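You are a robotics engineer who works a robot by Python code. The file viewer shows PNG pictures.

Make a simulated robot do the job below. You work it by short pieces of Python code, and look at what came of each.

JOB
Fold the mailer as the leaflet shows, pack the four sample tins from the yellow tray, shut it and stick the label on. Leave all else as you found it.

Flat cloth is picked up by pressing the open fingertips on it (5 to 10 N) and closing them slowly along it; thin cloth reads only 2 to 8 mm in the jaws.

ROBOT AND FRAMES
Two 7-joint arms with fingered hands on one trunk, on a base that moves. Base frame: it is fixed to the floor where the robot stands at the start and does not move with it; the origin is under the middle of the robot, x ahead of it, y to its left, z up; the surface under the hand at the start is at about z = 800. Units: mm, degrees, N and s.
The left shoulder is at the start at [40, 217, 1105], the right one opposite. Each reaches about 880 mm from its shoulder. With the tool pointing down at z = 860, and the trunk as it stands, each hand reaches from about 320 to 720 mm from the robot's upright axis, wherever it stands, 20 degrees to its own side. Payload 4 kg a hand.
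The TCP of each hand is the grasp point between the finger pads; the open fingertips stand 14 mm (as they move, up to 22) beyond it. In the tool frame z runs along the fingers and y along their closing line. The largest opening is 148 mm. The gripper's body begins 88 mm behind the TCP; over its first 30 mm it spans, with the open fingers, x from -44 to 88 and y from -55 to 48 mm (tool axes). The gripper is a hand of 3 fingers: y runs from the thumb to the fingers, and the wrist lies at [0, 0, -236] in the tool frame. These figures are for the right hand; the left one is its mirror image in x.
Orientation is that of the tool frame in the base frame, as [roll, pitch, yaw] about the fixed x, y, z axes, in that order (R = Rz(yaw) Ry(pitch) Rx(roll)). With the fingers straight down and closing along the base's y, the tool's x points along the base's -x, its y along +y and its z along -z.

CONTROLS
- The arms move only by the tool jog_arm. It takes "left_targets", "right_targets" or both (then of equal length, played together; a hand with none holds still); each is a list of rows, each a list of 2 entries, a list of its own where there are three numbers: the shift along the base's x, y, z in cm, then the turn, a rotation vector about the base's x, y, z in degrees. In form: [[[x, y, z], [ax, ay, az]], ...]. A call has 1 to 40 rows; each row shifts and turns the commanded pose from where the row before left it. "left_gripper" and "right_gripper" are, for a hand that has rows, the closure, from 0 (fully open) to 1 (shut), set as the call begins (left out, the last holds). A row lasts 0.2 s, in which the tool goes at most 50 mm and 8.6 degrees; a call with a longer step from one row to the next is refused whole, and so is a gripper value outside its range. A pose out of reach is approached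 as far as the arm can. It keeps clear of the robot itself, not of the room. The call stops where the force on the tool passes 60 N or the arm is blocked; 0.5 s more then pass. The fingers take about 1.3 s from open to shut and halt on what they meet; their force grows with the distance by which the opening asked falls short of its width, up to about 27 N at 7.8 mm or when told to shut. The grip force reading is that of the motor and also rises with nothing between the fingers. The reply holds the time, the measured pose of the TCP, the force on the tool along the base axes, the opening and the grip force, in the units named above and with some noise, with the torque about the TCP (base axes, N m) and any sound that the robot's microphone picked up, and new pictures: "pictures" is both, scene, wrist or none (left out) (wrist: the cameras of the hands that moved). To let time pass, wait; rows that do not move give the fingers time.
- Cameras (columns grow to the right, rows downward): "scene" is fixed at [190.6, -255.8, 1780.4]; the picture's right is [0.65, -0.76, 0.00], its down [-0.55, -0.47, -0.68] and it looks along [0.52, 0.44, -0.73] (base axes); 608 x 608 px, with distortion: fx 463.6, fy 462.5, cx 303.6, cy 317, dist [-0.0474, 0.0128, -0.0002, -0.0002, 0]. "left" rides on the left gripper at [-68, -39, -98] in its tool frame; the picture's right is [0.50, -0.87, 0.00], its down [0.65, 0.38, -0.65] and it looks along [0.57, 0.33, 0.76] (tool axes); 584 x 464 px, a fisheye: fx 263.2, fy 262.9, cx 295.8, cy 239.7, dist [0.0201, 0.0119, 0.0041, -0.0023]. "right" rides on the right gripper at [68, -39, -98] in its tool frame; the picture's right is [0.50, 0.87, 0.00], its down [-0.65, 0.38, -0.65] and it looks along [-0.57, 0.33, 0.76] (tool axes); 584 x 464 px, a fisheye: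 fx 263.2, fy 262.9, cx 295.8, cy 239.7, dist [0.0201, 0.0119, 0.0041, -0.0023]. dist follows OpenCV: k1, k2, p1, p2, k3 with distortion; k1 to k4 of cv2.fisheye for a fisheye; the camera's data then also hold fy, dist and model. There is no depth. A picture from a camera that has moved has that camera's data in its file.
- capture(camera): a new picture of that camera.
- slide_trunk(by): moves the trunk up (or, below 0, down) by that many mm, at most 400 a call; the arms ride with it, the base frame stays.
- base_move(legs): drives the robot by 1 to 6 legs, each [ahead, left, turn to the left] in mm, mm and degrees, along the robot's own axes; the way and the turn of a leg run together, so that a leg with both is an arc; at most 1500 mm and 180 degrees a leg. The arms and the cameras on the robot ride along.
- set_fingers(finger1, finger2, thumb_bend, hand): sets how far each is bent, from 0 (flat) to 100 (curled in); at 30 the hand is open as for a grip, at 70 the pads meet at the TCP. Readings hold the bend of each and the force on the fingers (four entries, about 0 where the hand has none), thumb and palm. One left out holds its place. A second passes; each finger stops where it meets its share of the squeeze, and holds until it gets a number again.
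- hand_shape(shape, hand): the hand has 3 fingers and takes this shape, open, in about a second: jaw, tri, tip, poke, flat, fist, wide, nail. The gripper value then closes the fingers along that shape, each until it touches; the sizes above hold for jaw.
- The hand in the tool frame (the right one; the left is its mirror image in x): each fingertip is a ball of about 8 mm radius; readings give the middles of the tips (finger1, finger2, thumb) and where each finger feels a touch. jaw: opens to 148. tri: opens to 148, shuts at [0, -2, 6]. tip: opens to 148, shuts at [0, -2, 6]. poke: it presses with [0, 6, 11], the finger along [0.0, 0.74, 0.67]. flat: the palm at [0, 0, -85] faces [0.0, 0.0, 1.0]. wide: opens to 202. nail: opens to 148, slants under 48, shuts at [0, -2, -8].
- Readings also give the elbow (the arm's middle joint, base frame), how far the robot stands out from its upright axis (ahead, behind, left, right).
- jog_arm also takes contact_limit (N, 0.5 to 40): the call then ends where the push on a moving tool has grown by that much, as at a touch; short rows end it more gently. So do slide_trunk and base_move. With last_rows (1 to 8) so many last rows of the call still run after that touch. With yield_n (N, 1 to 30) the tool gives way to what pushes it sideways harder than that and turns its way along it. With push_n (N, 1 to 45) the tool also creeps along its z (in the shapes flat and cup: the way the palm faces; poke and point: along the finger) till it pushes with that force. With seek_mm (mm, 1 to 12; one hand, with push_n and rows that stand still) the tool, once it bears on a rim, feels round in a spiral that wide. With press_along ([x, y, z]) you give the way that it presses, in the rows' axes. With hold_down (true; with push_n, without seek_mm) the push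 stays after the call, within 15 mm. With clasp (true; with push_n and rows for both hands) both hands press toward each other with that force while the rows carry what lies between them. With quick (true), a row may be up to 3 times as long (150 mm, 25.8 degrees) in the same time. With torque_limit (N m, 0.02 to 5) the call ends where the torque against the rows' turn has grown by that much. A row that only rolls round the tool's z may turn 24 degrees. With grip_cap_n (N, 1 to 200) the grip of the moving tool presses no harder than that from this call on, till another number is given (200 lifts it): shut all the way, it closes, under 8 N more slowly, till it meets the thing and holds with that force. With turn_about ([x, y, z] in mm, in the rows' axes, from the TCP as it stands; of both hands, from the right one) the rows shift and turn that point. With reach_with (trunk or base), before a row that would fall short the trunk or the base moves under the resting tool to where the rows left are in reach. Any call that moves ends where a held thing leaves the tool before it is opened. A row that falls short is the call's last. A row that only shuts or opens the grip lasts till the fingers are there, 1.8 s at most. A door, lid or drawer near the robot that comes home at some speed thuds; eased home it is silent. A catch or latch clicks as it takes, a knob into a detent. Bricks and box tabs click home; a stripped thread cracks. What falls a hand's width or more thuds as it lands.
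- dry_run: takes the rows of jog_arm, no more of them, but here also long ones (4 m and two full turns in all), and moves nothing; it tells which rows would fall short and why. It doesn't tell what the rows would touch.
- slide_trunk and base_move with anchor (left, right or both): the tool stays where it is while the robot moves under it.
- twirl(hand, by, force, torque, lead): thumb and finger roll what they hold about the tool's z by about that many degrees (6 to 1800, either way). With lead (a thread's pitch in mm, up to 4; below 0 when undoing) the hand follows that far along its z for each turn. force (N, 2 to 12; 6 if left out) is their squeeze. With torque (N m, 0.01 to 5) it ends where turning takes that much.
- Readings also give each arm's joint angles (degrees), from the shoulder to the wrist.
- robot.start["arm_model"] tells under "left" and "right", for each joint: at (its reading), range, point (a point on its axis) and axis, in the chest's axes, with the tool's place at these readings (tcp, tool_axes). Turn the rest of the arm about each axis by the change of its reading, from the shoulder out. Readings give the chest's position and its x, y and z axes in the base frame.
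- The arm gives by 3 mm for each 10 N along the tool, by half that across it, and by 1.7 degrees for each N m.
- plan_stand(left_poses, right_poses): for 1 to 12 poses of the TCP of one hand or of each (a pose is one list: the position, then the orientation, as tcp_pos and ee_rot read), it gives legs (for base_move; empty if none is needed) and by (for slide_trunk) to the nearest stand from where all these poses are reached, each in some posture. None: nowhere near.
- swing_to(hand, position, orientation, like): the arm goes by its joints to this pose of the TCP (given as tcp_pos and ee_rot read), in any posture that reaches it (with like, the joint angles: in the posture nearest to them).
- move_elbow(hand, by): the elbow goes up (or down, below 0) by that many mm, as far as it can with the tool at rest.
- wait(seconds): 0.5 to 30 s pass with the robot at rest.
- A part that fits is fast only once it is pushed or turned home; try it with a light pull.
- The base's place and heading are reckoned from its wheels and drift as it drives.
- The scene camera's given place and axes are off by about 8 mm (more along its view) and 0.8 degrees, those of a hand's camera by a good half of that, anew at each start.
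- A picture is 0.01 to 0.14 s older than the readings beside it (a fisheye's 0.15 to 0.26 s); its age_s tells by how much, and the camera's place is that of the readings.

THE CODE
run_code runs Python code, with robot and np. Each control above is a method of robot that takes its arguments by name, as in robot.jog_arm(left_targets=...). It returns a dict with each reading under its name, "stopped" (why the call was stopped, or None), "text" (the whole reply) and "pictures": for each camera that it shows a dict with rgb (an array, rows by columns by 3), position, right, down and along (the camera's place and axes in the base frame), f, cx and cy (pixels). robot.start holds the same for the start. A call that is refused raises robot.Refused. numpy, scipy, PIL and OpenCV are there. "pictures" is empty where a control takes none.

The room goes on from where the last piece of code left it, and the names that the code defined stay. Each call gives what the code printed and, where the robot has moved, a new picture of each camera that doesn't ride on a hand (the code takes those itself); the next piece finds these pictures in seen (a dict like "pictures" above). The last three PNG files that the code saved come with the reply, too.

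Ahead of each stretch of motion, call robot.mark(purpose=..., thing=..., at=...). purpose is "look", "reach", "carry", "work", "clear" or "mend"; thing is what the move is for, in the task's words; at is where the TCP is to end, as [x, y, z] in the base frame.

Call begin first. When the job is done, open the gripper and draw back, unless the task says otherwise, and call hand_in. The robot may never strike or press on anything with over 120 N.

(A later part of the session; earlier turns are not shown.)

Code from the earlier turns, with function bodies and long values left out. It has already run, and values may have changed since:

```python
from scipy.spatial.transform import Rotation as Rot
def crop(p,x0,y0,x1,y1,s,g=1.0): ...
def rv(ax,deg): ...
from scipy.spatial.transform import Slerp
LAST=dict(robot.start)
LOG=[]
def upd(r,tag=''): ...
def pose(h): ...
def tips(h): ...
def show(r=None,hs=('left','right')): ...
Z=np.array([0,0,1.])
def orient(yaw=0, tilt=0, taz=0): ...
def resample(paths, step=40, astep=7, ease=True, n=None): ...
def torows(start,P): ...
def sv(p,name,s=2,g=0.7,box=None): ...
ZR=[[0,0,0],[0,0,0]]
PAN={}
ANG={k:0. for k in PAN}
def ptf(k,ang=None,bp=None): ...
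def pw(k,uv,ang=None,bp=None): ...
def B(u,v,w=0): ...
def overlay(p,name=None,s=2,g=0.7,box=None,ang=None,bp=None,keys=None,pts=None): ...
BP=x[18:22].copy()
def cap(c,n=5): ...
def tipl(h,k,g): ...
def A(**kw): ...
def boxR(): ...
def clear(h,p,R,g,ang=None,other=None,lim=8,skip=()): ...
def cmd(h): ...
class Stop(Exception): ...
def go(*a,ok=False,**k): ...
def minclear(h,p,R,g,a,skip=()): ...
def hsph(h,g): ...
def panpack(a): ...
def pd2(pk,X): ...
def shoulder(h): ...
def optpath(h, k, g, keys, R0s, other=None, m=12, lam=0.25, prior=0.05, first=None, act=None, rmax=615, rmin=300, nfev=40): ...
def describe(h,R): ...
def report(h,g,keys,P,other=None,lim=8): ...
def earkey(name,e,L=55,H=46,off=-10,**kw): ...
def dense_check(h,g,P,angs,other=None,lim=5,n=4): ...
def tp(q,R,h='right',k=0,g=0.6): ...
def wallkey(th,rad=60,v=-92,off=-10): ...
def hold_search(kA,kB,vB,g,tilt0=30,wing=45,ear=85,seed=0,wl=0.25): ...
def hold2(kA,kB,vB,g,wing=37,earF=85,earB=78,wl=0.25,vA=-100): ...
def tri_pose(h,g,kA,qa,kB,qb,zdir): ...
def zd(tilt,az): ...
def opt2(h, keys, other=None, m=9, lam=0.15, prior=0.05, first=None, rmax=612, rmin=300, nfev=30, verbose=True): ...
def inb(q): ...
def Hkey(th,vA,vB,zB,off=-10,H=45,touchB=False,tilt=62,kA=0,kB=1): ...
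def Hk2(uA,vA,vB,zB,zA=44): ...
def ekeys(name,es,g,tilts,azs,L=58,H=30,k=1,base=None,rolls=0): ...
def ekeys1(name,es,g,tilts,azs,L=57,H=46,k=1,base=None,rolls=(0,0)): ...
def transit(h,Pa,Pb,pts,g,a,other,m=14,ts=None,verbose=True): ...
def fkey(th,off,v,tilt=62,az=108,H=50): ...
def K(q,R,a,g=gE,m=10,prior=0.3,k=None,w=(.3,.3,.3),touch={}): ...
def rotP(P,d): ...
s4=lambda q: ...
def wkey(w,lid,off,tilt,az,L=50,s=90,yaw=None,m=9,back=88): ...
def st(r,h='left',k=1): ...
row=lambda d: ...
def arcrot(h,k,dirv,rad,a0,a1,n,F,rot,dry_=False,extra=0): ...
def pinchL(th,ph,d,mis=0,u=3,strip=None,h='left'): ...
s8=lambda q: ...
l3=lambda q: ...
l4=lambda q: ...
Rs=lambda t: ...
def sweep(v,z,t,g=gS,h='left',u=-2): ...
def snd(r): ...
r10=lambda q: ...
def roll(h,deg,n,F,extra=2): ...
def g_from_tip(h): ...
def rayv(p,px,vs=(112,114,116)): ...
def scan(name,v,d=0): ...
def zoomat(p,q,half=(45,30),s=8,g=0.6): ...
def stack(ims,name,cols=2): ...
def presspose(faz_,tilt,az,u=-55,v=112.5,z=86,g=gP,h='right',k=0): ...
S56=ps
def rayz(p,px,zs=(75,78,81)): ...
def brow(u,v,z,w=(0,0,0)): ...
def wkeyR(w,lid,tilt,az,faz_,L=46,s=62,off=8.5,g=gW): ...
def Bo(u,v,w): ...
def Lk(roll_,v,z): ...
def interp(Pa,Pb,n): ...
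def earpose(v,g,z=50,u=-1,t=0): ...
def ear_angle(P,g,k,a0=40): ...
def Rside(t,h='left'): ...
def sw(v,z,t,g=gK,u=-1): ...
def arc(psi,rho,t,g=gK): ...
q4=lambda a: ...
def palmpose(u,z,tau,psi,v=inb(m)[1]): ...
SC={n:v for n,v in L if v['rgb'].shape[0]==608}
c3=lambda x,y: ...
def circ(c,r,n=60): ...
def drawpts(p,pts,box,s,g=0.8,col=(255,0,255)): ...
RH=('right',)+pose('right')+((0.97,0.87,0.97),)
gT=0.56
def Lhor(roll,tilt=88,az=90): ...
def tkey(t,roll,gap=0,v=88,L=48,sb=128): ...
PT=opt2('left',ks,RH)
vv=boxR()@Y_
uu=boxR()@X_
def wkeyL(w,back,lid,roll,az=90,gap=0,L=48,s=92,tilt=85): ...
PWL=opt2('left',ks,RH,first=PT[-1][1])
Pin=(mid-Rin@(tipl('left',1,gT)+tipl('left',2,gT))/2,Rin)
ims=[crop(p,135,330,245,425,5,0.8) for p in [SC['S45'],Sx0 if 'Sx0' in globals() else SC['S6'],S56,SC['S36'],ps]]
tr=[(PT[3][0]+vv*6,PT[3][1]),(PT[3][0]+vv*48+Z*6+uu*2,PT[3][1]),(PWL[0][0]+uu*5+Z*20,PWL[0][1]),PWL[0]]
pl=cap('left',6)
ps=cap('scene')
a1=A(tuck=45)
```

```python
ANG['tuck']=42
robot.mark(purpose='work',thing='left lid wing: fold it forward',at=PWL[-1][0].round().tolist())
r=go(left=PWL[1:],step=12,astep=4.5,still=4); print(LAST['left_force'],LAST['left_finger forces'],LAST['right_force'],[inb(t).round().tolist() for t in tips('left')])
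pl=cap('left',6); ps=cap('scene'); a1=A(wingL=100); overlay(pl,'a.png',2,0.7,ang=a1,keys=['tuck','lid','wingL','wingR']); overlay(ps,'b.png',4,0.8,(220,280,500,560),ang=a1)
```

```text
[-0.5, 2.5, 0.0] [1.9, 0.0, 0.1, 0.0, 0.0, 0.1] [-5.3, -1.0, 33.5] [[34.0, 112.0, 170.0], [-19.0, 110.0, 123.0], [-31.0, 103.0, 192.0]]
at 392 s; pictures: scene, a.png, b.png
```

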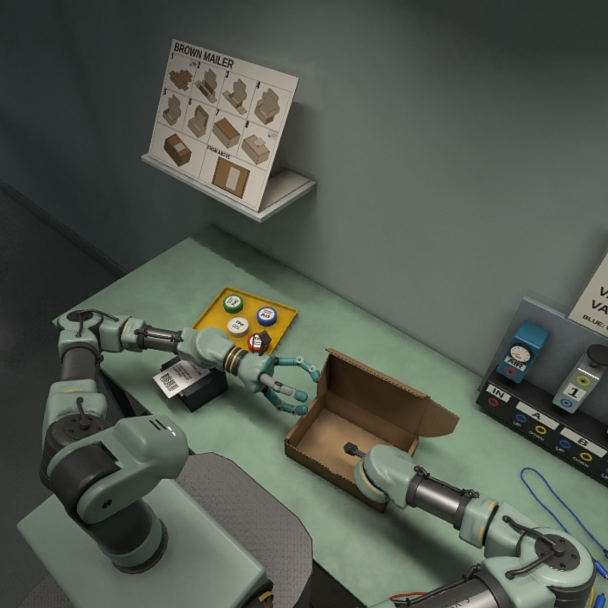

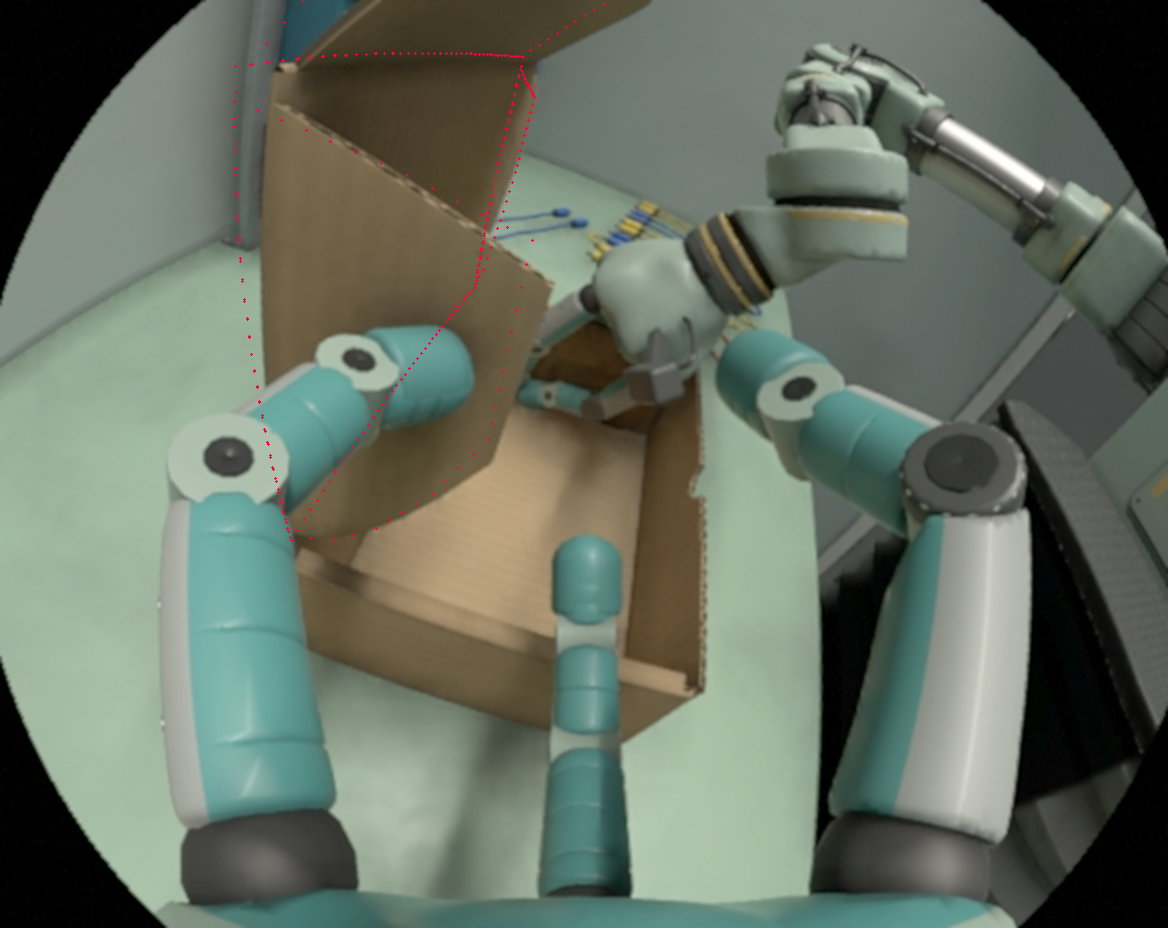

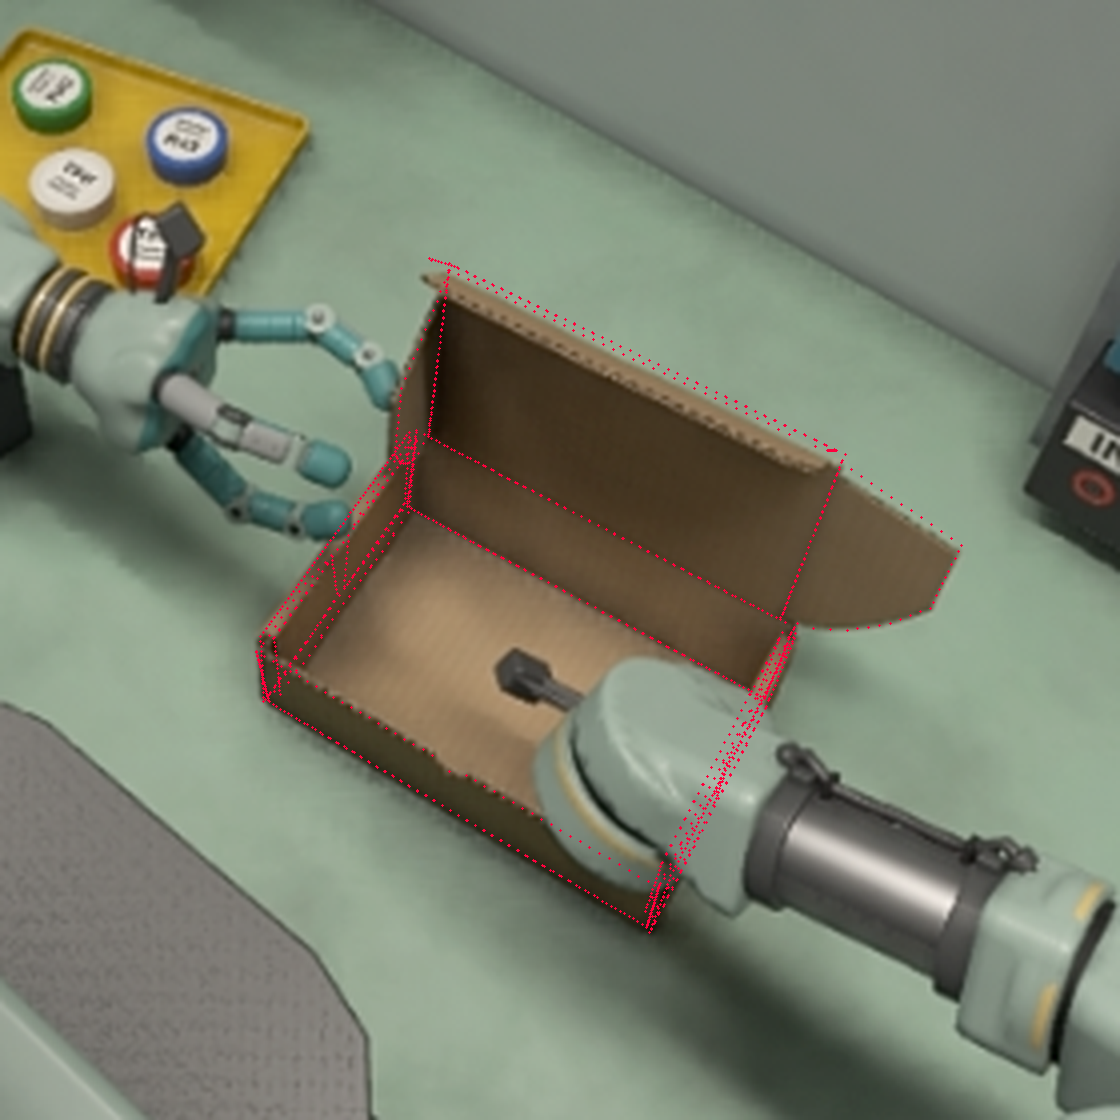

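```python
def Rhor(roll,tilt=88,az=90):
    R=Rside(tilt,'right'); R=rv(Z,-(az-90))@R; return rv(R[:,2],-roll)@R
aH=A(wingL=52,tuck=42)
gH3=0.43
def hold3():
    R=orient(BP[2]+180-270,2,BP[2]); m=(tipl('left',0,gH3)+tipl('left',1,gH3))/2
    return (B(-57,44,8.5)-R@m,R)
PH3=hold3(); LH3=('left',)+PH3+(gH3,); print([inb(PH3[0]+PH3[1]@tipl('left',k,gH3)).round() for k in range(3)],clear('left',*PH3,gH3,aH,None,10))
def wkeyRR(w,back,lid,roll,az=90,gap=0,L=48,s=92,tilt=85):
    a=A(wingR=w,lid=lid,back=back,tuck=42,wingL=52); q=pw('wingR',(151+s,-109.5-L,-10.5-gap),a); R=Rhor(roll,tilt,az); Rp,_=ptf('wingR',a)
    return dict(a=a,g=gT,t=[(0,q,np.diag([0.4,1.0,2.5])@Rp.T)],touch={'wingR':[0]},init=tp(q,R,'right',0,gT),prior=0.12,m=9)
ks=[wkeyRR(-3,86,0.5,-15,85,gap=8),wkeyRR(15,89,2,-18,85),wkeyRR(45,89,2,-20,88),wkeyRR(75,88,1,-20,95),wkeyRR(100,87,0.5,-20,100)]
PWR=opt2('right',ks,LH3)
Pr=pose('right'); Pl=pose('left')
Rm=rv(vv,-16)@Rside(0,'right')
pathR=[(Pr[0]+Z*24,Pr[1]),(B(14,-113,78),Rm),(B(12,-135,112),rv(vv,-4)@Rside(22,'right')),(B(32,-205,135),Rhor(-8,58,88)),(PWR[0][0]-vv*52-uu*2,PWR[0][1]),PWR[0]]
sl=Slerp([0,1],Rot.from_matrix([Pl[1],PH3[1]]))
pathL=[(Pl[0]+vv*24-uu*6,Pl[1]),(Pl[0]+vv*46-uu*24,sl(0.08).as_matrix()),(B(-62,140,145),sl(0.42).as_matrix()),(B(-82,72,112),sl(0.85).as_matrix()),(PH3[0]+Z*62,PH3[1]),(PH3[0]+Z*2,PH3[1])]
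dense_check('right',[.95,.8,.8,.7,gT,gT,gT],[Pr]+pathR,aH,None,8)
dense_check('left',[gT,gT,gT,.5,gH3,gH3,gH3],[Pl]+pathL,[A(wingL=100),A(wingL=72)]+[aH]*5,None,8)
for a_,b_ in zip(pathL,pathR): print(np.linalg.norm((a_[0]-236*a_[1][:,2])-(b_[0]-236*b_[1][:,2])).round(),clear('left',*a_,gT,aH,('right',)+b_+(gT,),-50))
print(robot.dry_run(left_targets=torows(Pl,pathL+[pathL[-1]]*4),right_targets=torows(cmd('right'),pathR+PWR[1:]))['text'])
```

```text
[array([-57.,   1.,   8.]), array([-57.,  87.,   8.]), array([-132.,   44.,   11.])] ['base/f0T 0', 'earFL/f1p 6', 'outL/f1p 8', 'stripL/f1p 6', 'inL/f1p -0', 'table/f0T 2']
cost 0.6
tilt 85 az 281 tips [[107, -156, 166], [56, -164, 118], [40, -159, 186]] wr [ 763 -418  980] []
tilt 85 az 280 tips [[73, -159, 167], [21, -165, 121], [6, -160, 189]] wr [ 725 -425  982] ['wingR/f0T 1']
tilt 85 az 278 tips [[49, -151, 167], [-4, -155, 121], [-18, -149, 190]] wr [ 689 -420  982] ['wingR/f0T 1']
tilt 85 az 274 tips [[36, -132, 168], [-17, -133, 123], [-30, -126, 192]] wr [ 659 -402  984] ['wingR/f0T 0']
tilt 85 az 271 tips [[34, -112, 169], [-19, -110, 124], [-31, -103, 193]] wr [ 644 -381  985] ['wingR/f0T 0']
{'0:base/f2T': 1.0, '0:earFR/body': 4.0, '0:earBR/f1T': -3.0, '0:outR/f1T': -5.0, '0:stripR/body': -0.0, '0:inR/body': 1.0, '0:table/f2T': 3.0, '0:inR/f2T': 2.0, '1:earBR/f1T': 6.0, '1:outR/f1T': 3.0, '1:inR/f2T': 2.0, '1:stripR/f0d': 6.0, '1:stripR/f0T': 3.0, '2:outR/f2T': 6.0, '2:stripR/f2T': -1.0, '2:inR/f2T': -2.0, '3:wingR/f0p': 6.0, '5:wingR/f0T': 7.0}
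{'0:wingL/f0T': -3.0, '1:wingL/f0T': -3.0, '3:stripL/f1T': 8.0, '4:earFL/f1T': 8.0, '4:outL/f1T': 8.0, '4:stripL/f1T': 3.0, '4:inL/f1T': 3.0, '4:stripL/f1d': 8.0, '4:inL/f1d': 7.0, '5:stripL/f1m': 5.0, '5:inL/f1m': 4.0, '5:earFL/f1p': 6.0, '5:stripL/f1p': 1.0, '5:inL/f1p': -0.0, '5:base/f0T': 2.0, '5:table/f0T': 4.0}
482.0 []
514.0 []
546.0 []
543.0 []
537.0 []
477.0 []
right hand would fall short: row 5 (row 5: joint 7 at its end (1 is at the shoulder); short by 12.0 mm and 7.0 degrees; another posture of the arm reaches the last pose; with reach_with the robot looks for a place from which the rows are in reach)
left fingertips at the last pose, as now bent (base frame): [[566.0, -32.0, 813.0], [558.0, 38.0, 813.0], [502.0, -5.0, 815.0]]
right fingertips at the last pose, as now bent (base frame): [[645.0, -138.0, 961.0], [634.0, -146.0, 945.0], [637.0, -141.0, 966.0]]
at 392 s; pictures: scene
```

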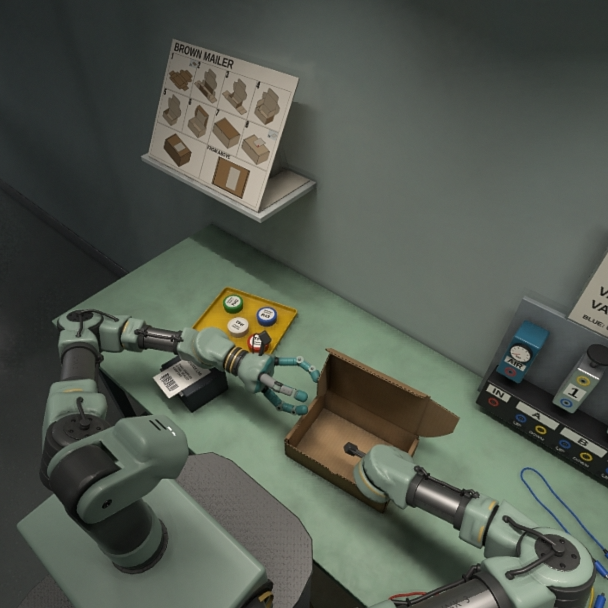

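```python
def hold3():
    R=orient(BP[2]+180-270,2,BP[2]); m=(tipl('left',0,gH3)+tipl('left',1,gH3))/2
    return (B(-57,32,8.5)-R@m,R)
PH3=hold3(); LH3=('left',)+PH3+(gH3,); print(clear('left',*PH3,gH3,aH,None,10))
for t,q in LOG:
    if q.get('clock') in (351.3,353.4,356.7,359.9,324.3): print(q['clock'],q['right_joint angles'],q['right_elbow'])
def dry2(h,P,start=None,step=45,astep=8):
    s=start or pose(h); Q=resample({h:[s]+P},step,astep,False)[h]
    k=int(np.ceil(len(Q)/40)); Q=Q[::-1][::k][::-1]
    return robot.dry_run(**{h+'_targets':torows(s,Q)})['text'].split('\n')[0]
for tilt,roll,az in [(85,-15,85),(70,-15,85),(70,-10,100),(60,-10,95),(60,-20,105)]:
    ks=[wkeyRR(-3,86,0.5,roll,az,gap=8,tilt=tilt),wkeyRR(15,89,2,roll,az,tilt=tilt),wkeyRR(45,89,2,roll,az,tilt=tilt),wkeyRR(75,88,1,roll,az+5,tilt=tilt),wkeyRR(100,87,0.5,roll,az+10,tilt=tilt)]
    PWR=opt2('right',ks,LH3,verbose=False)
    pathR=[(Pr[0]+Z*24,Pr[1]),(B(14,-111,92),Rm),(B(12,-138,122),rv(vv,-4)@Rside(20,'right')),(B(25,-205,140),Rhor(-4,tilt*0.7,az)),(PWR[0][0]-vv*52-uu*6,PWR[0][1]),PWR[0]]
    print(tilt,roll,az,[describe('right',p[1]) for p in PWR[::2]],dry2('right',pathR+PWR[1:]))
```

```text
['base/f0T 0', 'table/f0T 2']
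324.3 [79.0, 55.9, -73.2, 112.9, -117.9, 76.8, -119.1] [444.7, -501.2, 1072.7]
351.3 [67.8, 63.1, -72.9, 88.1, -74.6, 88.4, -167.2] [403.1, -530.4, 1046.1]
353.4 [64.7, 62.0, -65.5, 92.2, -61.4, 84.5, -164.0] [402.3, -526.0, 1034.3]
356.7 [57.1, 56.9, -65.4, 93.7, -56.8, 74.6, -164.8] [414.2, -507.2, 997.0]
359.9 [87.1, 46.3, -88.4, 110.9, -102.3, 81.9, -117.6] [494.1, -459.7, 1094.9]
85 -15 85 ['tilt 85 az 282', 'tilt 85 az 280', 'tilt 85 az 276'] right hand would fall short: row 12, 13, 14 (row 12: joint 7 at its end (1 is at the shoulder); short by 10.0 mm and 6.0 degrees; another posture of the arm reaches the last pose; with reach_with the robot looks for a place from which the rows are in reach)
70 -15 85 ['tilt 70 az 282', 'tilt 70 az 280', 'tilt 70 az 276'] right hand would fall short: row 12 (row 12: joint 7 at its end (1 is at the shoulder); short by 5.0 mm and 2.0 degrees; another posture of the arm reaches the last pose; with reach_with the robot looks for a place from which the rows are in reach)
70 -10 100 ['tilt 70 az 267', 'tilt 70 az 265', 'tilt 70 az 261'] every row is in reach
60 -10 95 ['tilt 60 az 272', 'tilt 60 az 270', 'tilt 60 az 266'] every row is in reach
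60 -20 105 ['tilt 60 az 262', 'tilt 60 az 260', 'tilt 60 az 256'] every row is in reach
at 392 s; pictures: scene
```

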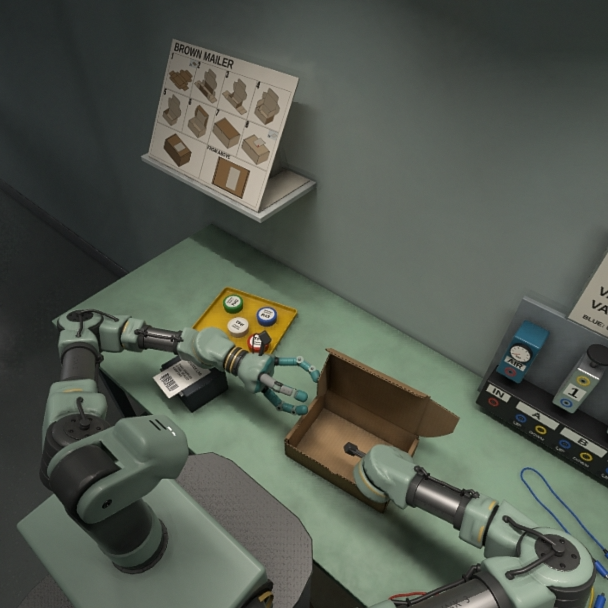

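```python
tilt,roll,az=60,-12,95
ks=[wkeyRR(-3,86,0.5,roll,az,gap=8,tilt=tilt),wkeyRR(15,89,2,roll,az,tilt=tilt),wkeyRR(45,89,2,roll,az,tilt=tilt),wkeyRR(75,88,1,roll,az+5,tilt=tilt),wkeyRR(98,88,2,roll,az+10,tilt=tilt)]
PWR=opt2('right',ks,LH3)
pathR=[(Pr[0]+Z*24,Pr[1]),(B(14,-112,92),Rm),(B(10,-140,122),rv(vv,-4)@Rside(20,'right')),(B(18,-212,140),Rhor(-4,tilt*0.7,az)),(PWR[0][0]-vv*52-uu*6,PWR[0][1]),PWR[0]]
sl=Slerp([0,1],Rot.from_matrix([Pl[1],PH3[1]]))
pathL=[(Pl[0]+vv*22-uu*4,Pl[1]),(Pl[0]+vv*46-uu*22,sl(0.08).as_matrix()),(B(-62,135,148),sl(0.42).as_matrix()),(B(-82,60,116),sl(0.85).as_matrix()),(PH3[0]+Z*62,PH3[1]),(PH3[0]+Z*2,PH3[1])]
dense_check('right',[.95,.8,.8,.7,gT,gT,gT],[Pr]+pathR,aH,None,8)
dense_check('left',[gT,gT,gT,.5,gH3,gH3,gH3],[Pl]+pathL,[A(wingL=100),A(wingL=72)]+[aH]*5,None,8)
print(dry2('right',pathR+PWR[1:]),dry2('left',pathL))
```

```text
cost 0.3
tilt 60 az 272 tips [[107, -156, 166], [58, -178, 121], [40, -142, 179]] wr [ 724 -390 1078] []
tilt 60 az 271 tips [[73, -159, 167], [23, -180, 122], [5, -144, 180]] wr [ 689 -397 1080] ['wingR/f0T 1']
tilt 60 az 270 tips [[49, -151, 167], [-1, -171, 122], [-19, -135, 180]] wr [ 659 -391 1079] ['wingR/f0T 1']
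tilt 60 az 268 tips [[36, -132, 168], [-15, -150, 123], [-30, -113, 181]] wr [ 635 -373 1080] ['wingR/f0T 0']
tilt 60 az 266 tips [[29, -113, 167], [-22, -129, 122], [-37, -92, 180]] wr [ 618 -353 1080] ['wingR/f0T 0']
{'0:base/f2T': 1.0, '0:earFR/body': 4.0, '0:earBR/f1T': -3.0, '0:outR/f1T': -5.0, '0:stripR/body': -0.0, '0:inR/body': 1.0, '0:table/f2T': 3.0, '0:inR/f2T': 2.0, '1:earBR/f1T': 6.0, '1:outR/f1T': 3.0, '1:inR/f2T': 3.0, '1:stripR/f0d': 8.0, '1:stripR/f0T': 5.0, '1:stripR/f2T': 4.0, '2:stripR/f2T': 5.0, '2:inR/f2T': 6.0, '5:wingR/f0T': 6.0}
{'0:wingL/f0T': -4.0, '1:wingL/f0T': -6.0, '1:wingL/f0d': 7.0, '5:base/f0T': 2.0, '5:table/f0T': 4.0}
every row is in reach left hand would fall short: row 14 (row 14: the arm would meet the other arm; short by 15.0 mm and 2.0 degrees; another posture of the arm reaches the last pose; with reach_with the robot looks for a place from which the rows are in reach)
at 392 s; pictures: scene
```

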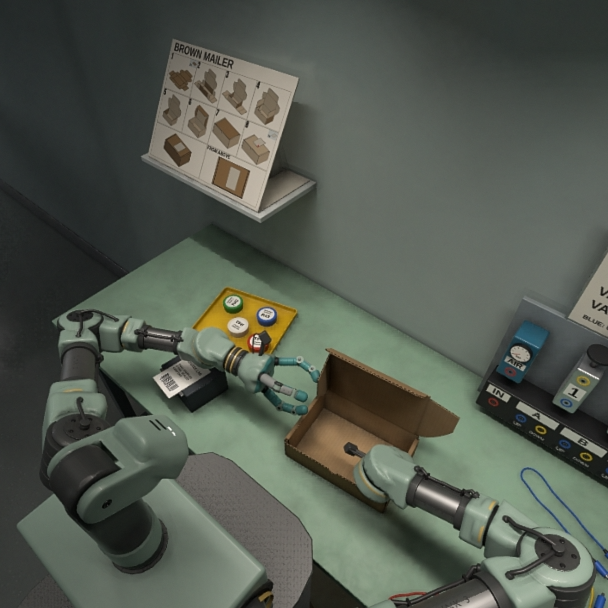

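```python
robot.mark(purpose='reach',thing='mailer floor, to hold it down',at=PH3[0].round().tolist())
r=go(left=pathL[:2],step=18); print(LAST['left_finger forces'])
Pc=cmd('right'); print(boxR().T@(Pc[0]-pose('right')[0]))
r=go(left=interp(pose('left'),pathL[2],2),right=pathR[:2],start={'right':(Pc[0],pose('right')[1])},step=24,astep=6,rg=0.8,lg=gH3,grip_cap_n=200,ok=True); snd(r); show(r)
ps=cap('scene'); pl=cap('left',6); overlay(ps,'b.png',4,0.8,(220,280,500,560),ang=aH); overlay(pl,'a.png',2,0.7,ang=aH)
```

```text
[0.0, 0.1, 0.0, 0.1, 0.0, 0.0]
[  1.38  -2.21 -14.96]
stopped: None | clock 396.2
left p [549.1, 91.7, 950.4] rot [-144.0, 38.9, 137.9] F [0.5, 0.2, -0.1] T [-0.02, 0.0, 0.02] w 84.5 gf 0.1 ff [0.0, 0.0, 0.1, 0.0, 0.0, 0.0]
   tips [[594.3, 73.1, 961.8], [544.4, 118.4, 908.2], [507.8, 69.7, 969.1]] q [95.9, 61.4, -97.8, 130.5, -75.1, 47.2, -102.0] bend [48.0, 47.0, 47.0]
right p [656.7, -140.5, 893.7] rot [165.9, -7.8, 67.7] F [1.3, 0.1, -0.4] T [-0.01, 0.01, -0.01] w 29.8 gf 0.1 ff [0.0, 0.1, 0.0, 0.0, 0.1, 0.1]
   tips [[676.8, -127.6, 893.4], [660.7, -163.9, 887.9], [638.0, -131.1, 882.5]] q [102.1, 37.7, -101.8, 121.5, -128.0, 93.0, -99.3] bend [62.0, 62.0, 62.0]
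   > left joints allow a turn about the tool's z of: [70.0, -310.0]
   > right joints allow a turn about the tool's z of: [300.0, -80.0]
at 396 s; pictures: scene, b.png, a.png
```

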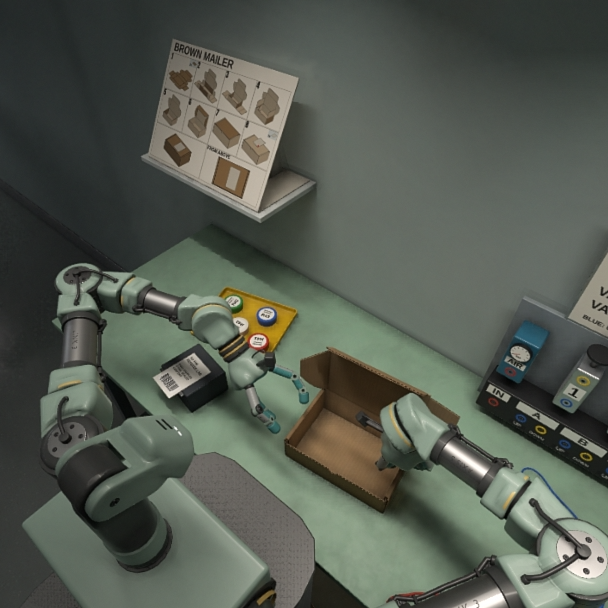

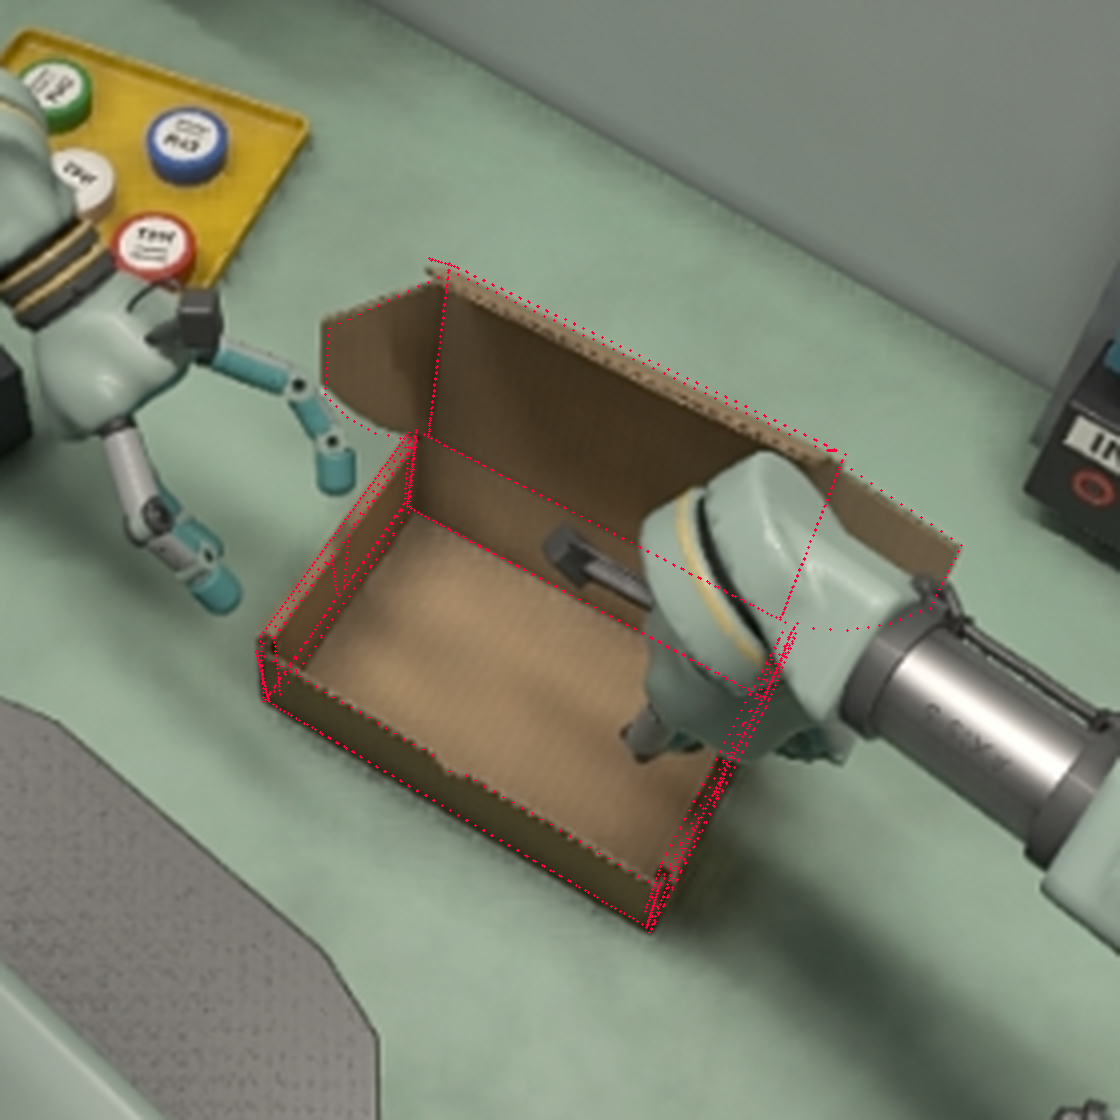

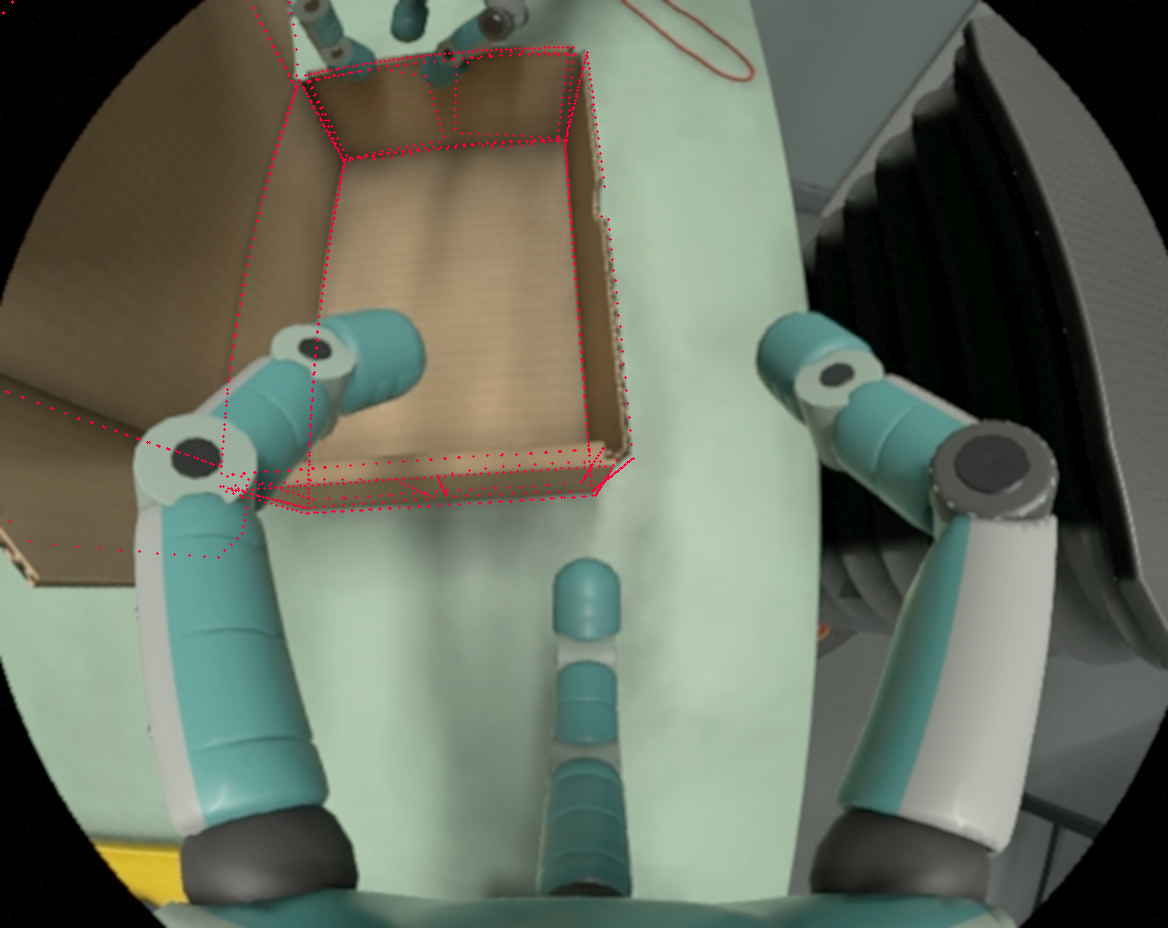

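```python
ANG.update(wingL=47,lid=2,front=84)
pL=[interp(pose('left'),pathL[3],2)[0]]+pathL[3:]
print(robot.dry_run(left_targets=torows(pose('left'),pL),right_targets=torows(pose('right'),pathR[2:]))['text'].split('\n')[0])
r=go(left=pL,right=pathR[2:],step=32,astep=6.5,rg=gT); show(r)
r=upd(robot.jog_arm(left_targets=[ZR]*4,push_n=28,press_along=[0,0,-1],hold_down=True)); show(r,('left',)); print([inb(t).round(1) for t in tips('left')])
ps=cap('scene'); pr=cap('right',6); overlay(ps,'b.png',4,0.8,(220,280,500,560)); overlay(pr,'a.png',2,0.7,pts=list(tips('right')))
```

```text
every row is in reach
stopped: None | clock 400.2
left p [544.6, -9.2, 818.5] rot [-177.7, -0.2, 97.5] F [-1.2, -1.2, 1.3] T [-0.03, -0.03, -0.04] w 84.5 gf 0.1 ff [0.4, 0.1, 0.0, 0.0, 0.0, 0.1]
   tips [[575.0, -50.3, 811.1], [561.5, 35.9, 811.2], [494.7, -15.1, 814.5]] q [105.5, 7.6, -117.1, 115.7, -103.4, 71.1, -89.9] bend [47.0, 48.0, 47.0]
right p [718.1, -187.1, 959.5] rot [-130.8, -40.1, 31.1] F [-0.6, -0.7, -0.5] T [-0.03, -0.01, -0.01] w 64.3 gf 0.1 ff [0.0, 0.0, 0.0, 0.0, 0.0, 0.0]
   tips [[756.8, -173.8, 967.1], [710.4, -202.2, 922.2], [688.3, -169.0, 979.5]] q [81.5, 53.3, -80.2, 81.5, -62.3, 81.7, -146.1] bend [52.0, 52.0, 53.0]
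   > left_touch: [[-43.1, 30.6, 15.0], -, -]
   > left joints allow a turn about the tool's z of: [80.0, -300.0]
   > right joints allow a turn about the tool's z of: [350.0, -30.0]
stopped: None | clock 401.2
left p [545.3, -9.6, 816.6] rot [-179.1, 0.1, 97.6] F [-1.4, 0.7, 26.7] T [0.15, -0.72, 0.06] w 84.0 gf 0.1 ff [13.3, 14.0, 0.0, 0.1, 0.1, 0.0]
   tips [[575.1, -49.1, 811.6], [563.8, 36.9, 811.2], [495.6, -15.6, 811.4]] q [105.5, 7.1, -117.5, 115.9, -105.2, 70.8, -88.3] bend [48.0, 47.0, 47.0]
   > left_mean force: [-0.79, 0.33, 16.52]
   > left_still pressing with: 28
   > left_touch: [[-42.1, 27.4, 14.1], [42.7, 27.7, 14.3], -]
   > right_mean force: [-0.05, -0.21, 0.1]
   > left joints allow a turn about the tool's z of: [80.0, -300.0]
[array([-55.8, -10. ,   9.6]), array([-55.9,  76.7,   9.2]), array([-130.4,   33.5,    9.4])]
at 401 s; pictures: scene, b.png, a.png
```

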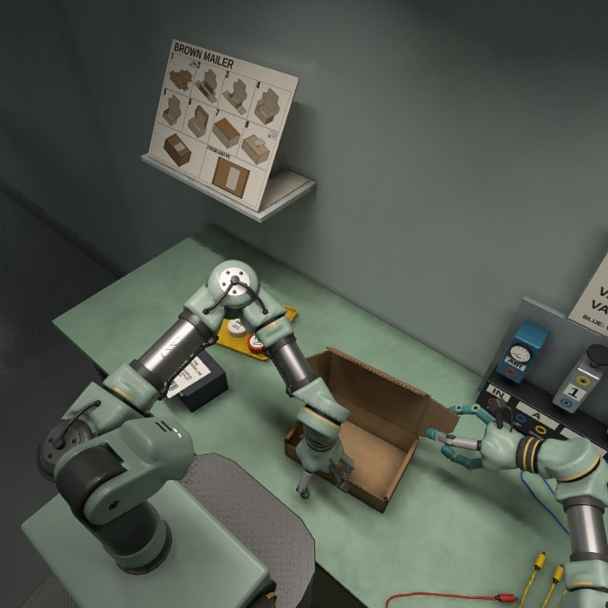

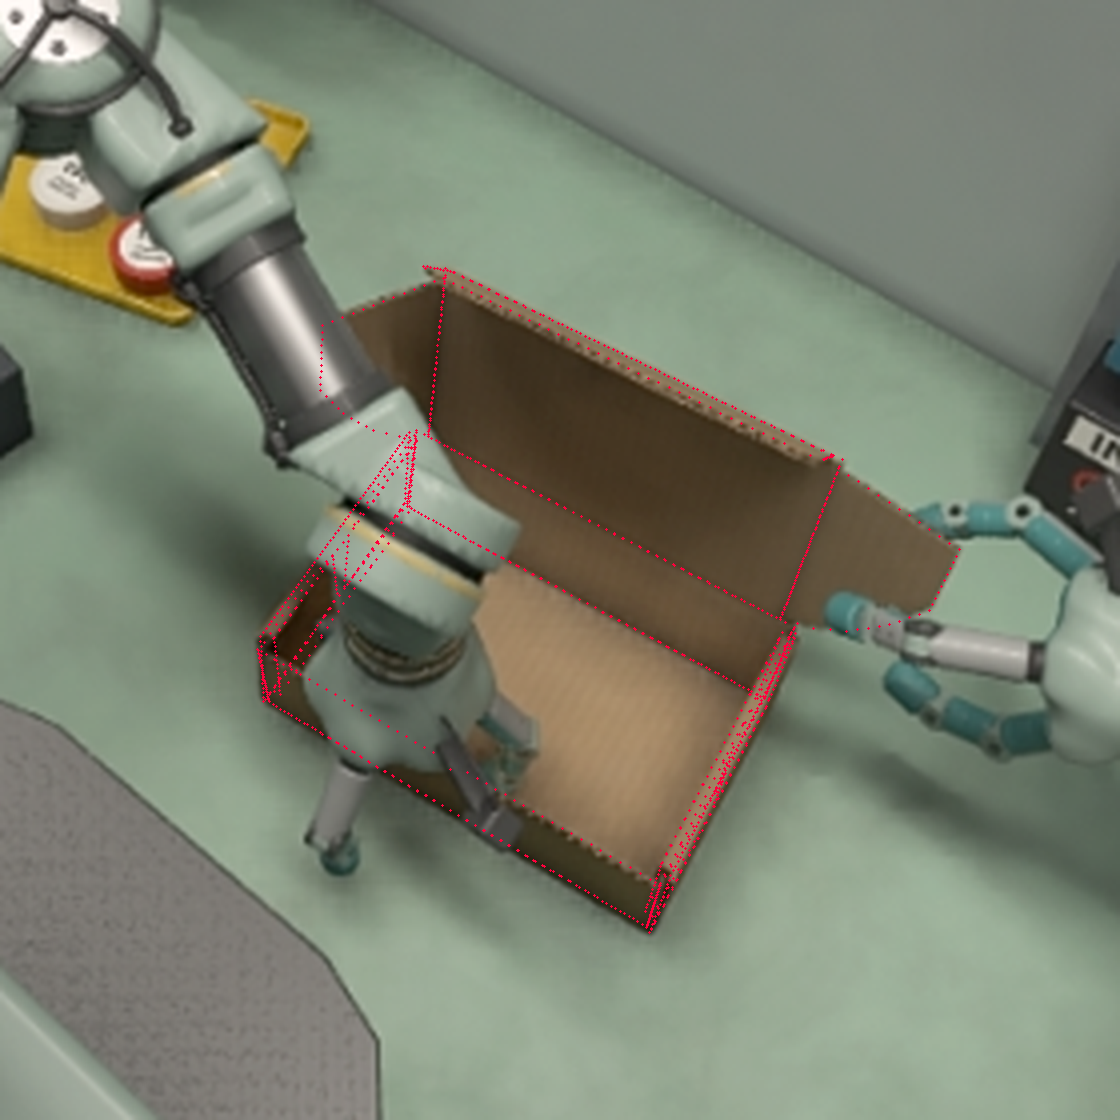

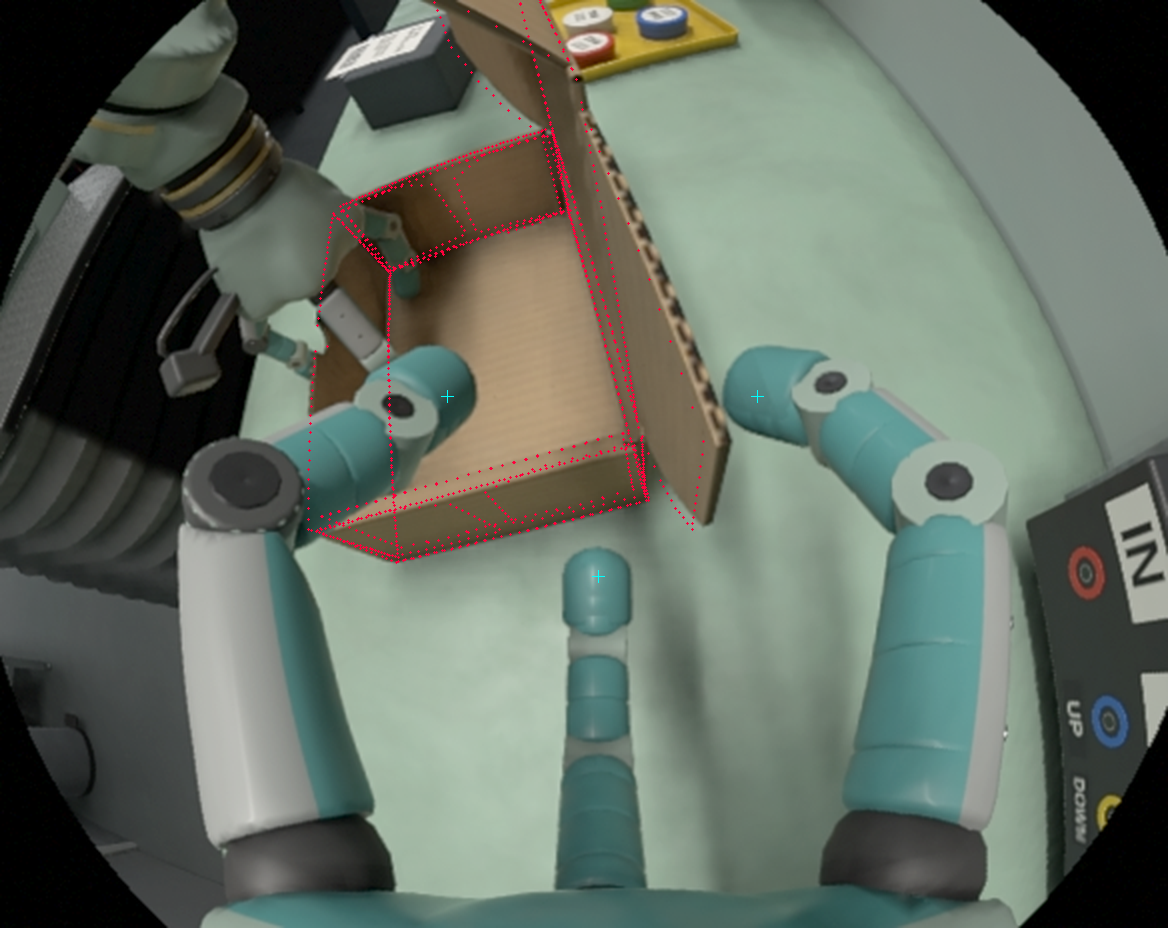

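```python
import inspect
print(len(PWR))
for p,R in PWR: print(inb(p).round(1), describe('right',R))
show()
p=cap('scene')
sv(p,'s0.png',4,0.7,(220,280,500,560))
print(PAN)
```

```text
5
[  67.8 -164.1  158. ] tilt 60 az 272
[  33.4 -165.9  159.6] tilt 60 az 271
[   9.  -157.5  159.2] tilt 60 az 270
[  -3.8 -137.   160.3] tilt 60 az 268
[ -11.  -116.6  159.6] tilt 60 az 266
left p [545.3, -9.6, 816.6] rot [-179.1, 0.1, 97.6] F [-1.4, 0.7, 26.7] T [0.15, -0.72, 0.06] w 84.0 gf 0.1 ff [13.3, 14.0, 0.0, 0.1, 0.1, 0.0]
   tips [[575.1, -49.1, 811.6], [563.8, 36.9, 811.2], [495.6, -15.6, 811.4]] q [105.5, 7.1, -117.5, 115.9, -105.2, 70.8, -88.3] bend [48.0, 47.0, 47.0]
right p [717.3, -185.7, 961.1] rot [-130.9, -40.1, 31.1] F [-1.3, -0.3, -0.1] T [0.0, -0.01, 0.01] w 64.3 gf 0.1 ff [0.1, 0.1, 0.0, 0.0, 0.2, 0.0]
   tips [[756.0, -172.5, 968.7], [709.6, -200.8, 923.9], [687.5, -167.5, 981.1]] q [81.5, 53.1, -80.2, 81.1, -62.3, 81.8, -146.4] bend [52.0, 52.0, 53.0]
{'base': (None, None, None, [(-75.5, -120.0), (75.5, -120.0), (75.5, 120.0), (-75.5, 120.0)]), 'front': ('base', (-75.5, 0), (0, 1), [(-75.5, -117.5), (-75.5, 117.5), (-151, 117.5), (-151, 10), (-141, 0), (-151, -10), (-151, -117.5)]), 'back': ('base', (75.5, 0), (0, -1), [(75.5, -117.5), (75.5, 117.5), (151, 117.5), (151, -117.5)]), 'lid': ('back', (151, 0), (0, -1), [(151, -109.5), (151, 109.5), (300, 109.5), (300, -109.5)]), 'tuck': ('lid', (300, 0), (0, -1), [(300, -105), (300, 105), (352, 105), (364, 100), (369.5, 88), (369.5, -88), (364, -100), (352, -105)]), 'earFL': ('front', (0, 117.5), (1, 0), [(-78.5, 117.5), (-78.5, 186), (-82, 190), (-133.5, 190), (-146, 165), (-149, 117.5)]), 'earBL': ('back', (0, 117.5), (1, 0), [(78.5, 117.5), (78.5, 186), (82, 190), (133.5, 190), (146, 165), (149, 117.5)]), 'outL':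 ('base', (0, 120), (1, 0), [(-77, 120), (77, 120), (77, 196.5), (-77, 196.5)]), 'stripL': ('outL', (0, 196.5), (1, 0), [(-74, 196.5), (74, 196.5), (74, 203), (-74, 203)]), 'inL': ('stripL', (0, 203), (1, 0), [(-73.5, 203), (73.5, 203), (70.2, 275), (53, 275), (53, 277.5), (27, 277.5), (27, 275), (-27, 275), (-27, 277.5), (-53, 277.5), (-53, 275), (-70.2, 275)]), 'wingL': ('lid', (0, 109.5), (1, 0), [(153, 109.5), (157, 127), (168, 143), (190, 161), (216, 175), (272, 175), (293, 109.5)]), 'earFR': ('front', (0, -117.5), (-1, 0), [(-78.5, -117.5), (-78.5, -186), (-82, -190), (-133.5, -190), (-146, -165), (-149, -117.5)]), 'earBR': ('back', (0, -117.5), (-1, 0), [(78.5, -117.5), (78.5, -186), (82, -190), (133.5, -190), (146, -165), (149, -117.5)]), 'outR': ('base', (0, -120), (-1, 0), [(-77, -120), (77, -120), (77, -196.5), (-77, -196.5)]), 'stripR': ('outR', (0, -196.5), (-1, 0), [(-74, -196.5), (74, -196.5), (74, -203), (-74, -203)]), 'inR': ('stripR', (0, -203), (-1, 0), [(-73.5, -203), (73.5, -203), (70.2, -275), (53, -275), (53, -277.5), (27, -277.5), (27, -275), (-27, -275), (-27, -277.5), (-53, -277.5), (-53, -275), (-70.2, -275)]), 'wingR': ('lid', (0, -109.5), (-1, 0), [(153, -109.5), (157, -127), (168, -143), (190, -161), (216, -175), (272, -175), (293, -109.5)])}
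at 401 s; pictures: s0.png
```

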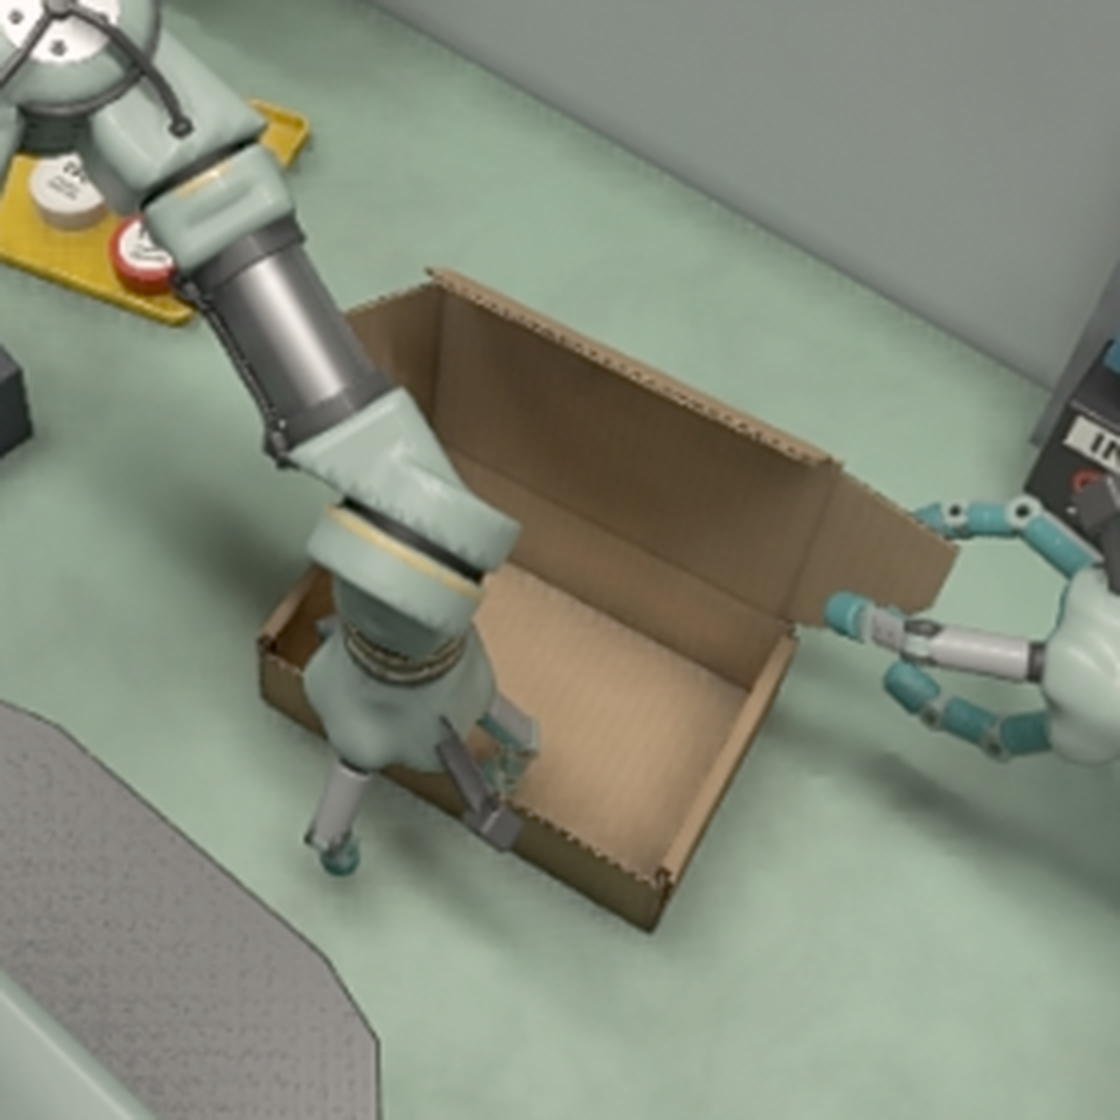

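```python
robot.mark(purpose='work',thing='right lid wing of the mailer',at=[float(x) for x in PWR[-1][0]])
r=go(right=PWR[1:],step=12,astep=4.5,still=4)
show(r); snd(r)
p=cap('scene'); sv(p,'s0.png',4,0.7,(220,280,500,560))
overlay(p,'s1.png',4,0.7,(220,280,500,560),ang=A(wingR=100))
```

```text
stopped: None | clock 404.1
left p [544.5, -10.5, 817.9] rot [-179.2, 0.0, 97.7] F [-2.4, 2.4, 26.3] T [0.18, -0.74, 0.11] w 84.4 gf 0.1 ff [13.0, 13.2, 0.0, 0.0, 0.0, 0.0]
   tips [[574.8, -50.0, 811.5], [563.5, 37.1, 811.3], [494.8, -16.6, 812.6]] q [105.6, 7.1, -117.5, 116.0, -105.1, 70.9, -88.1] bend [47.0, 47.0, 47.0]
right p [633.7, -151.9, 964.0] rot [-130.4, -40.3, 24.1] F [0.5, -2.1, 0.9] T [0.05, -0.01, -0.09] w 63.3 gf 0.1 ff [1.8, 0.0, 0.1, 0.1, 0.0, 0.0]
   tips [[671.2, -142.4, 973.0], [624.3, -165.7, 926.6], [606.2, -130.5, 984.1]] q [77.6, 64.4, -78.1, 111.2, -63.9, 57.9, -119.8] bend [53.0, 52.0, 53.0]
   > left_mean force: [-3.34, 1.91, 26.41]
   > left_still pressing with: 28
   > left_touch: [[-43.4, 27.5, 15.3], [43.2, 28.3, 14.6], -]
   > right_mean force: [0.56, -1.53, -0.01]
   > right_touch: [[38.1, 13.8, 14.9], -, -]
   > right joints allow a turn about the tool's z of: [330.0, -50.0]
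at 404 s; pictures: scene, s0.png, s1.png
```

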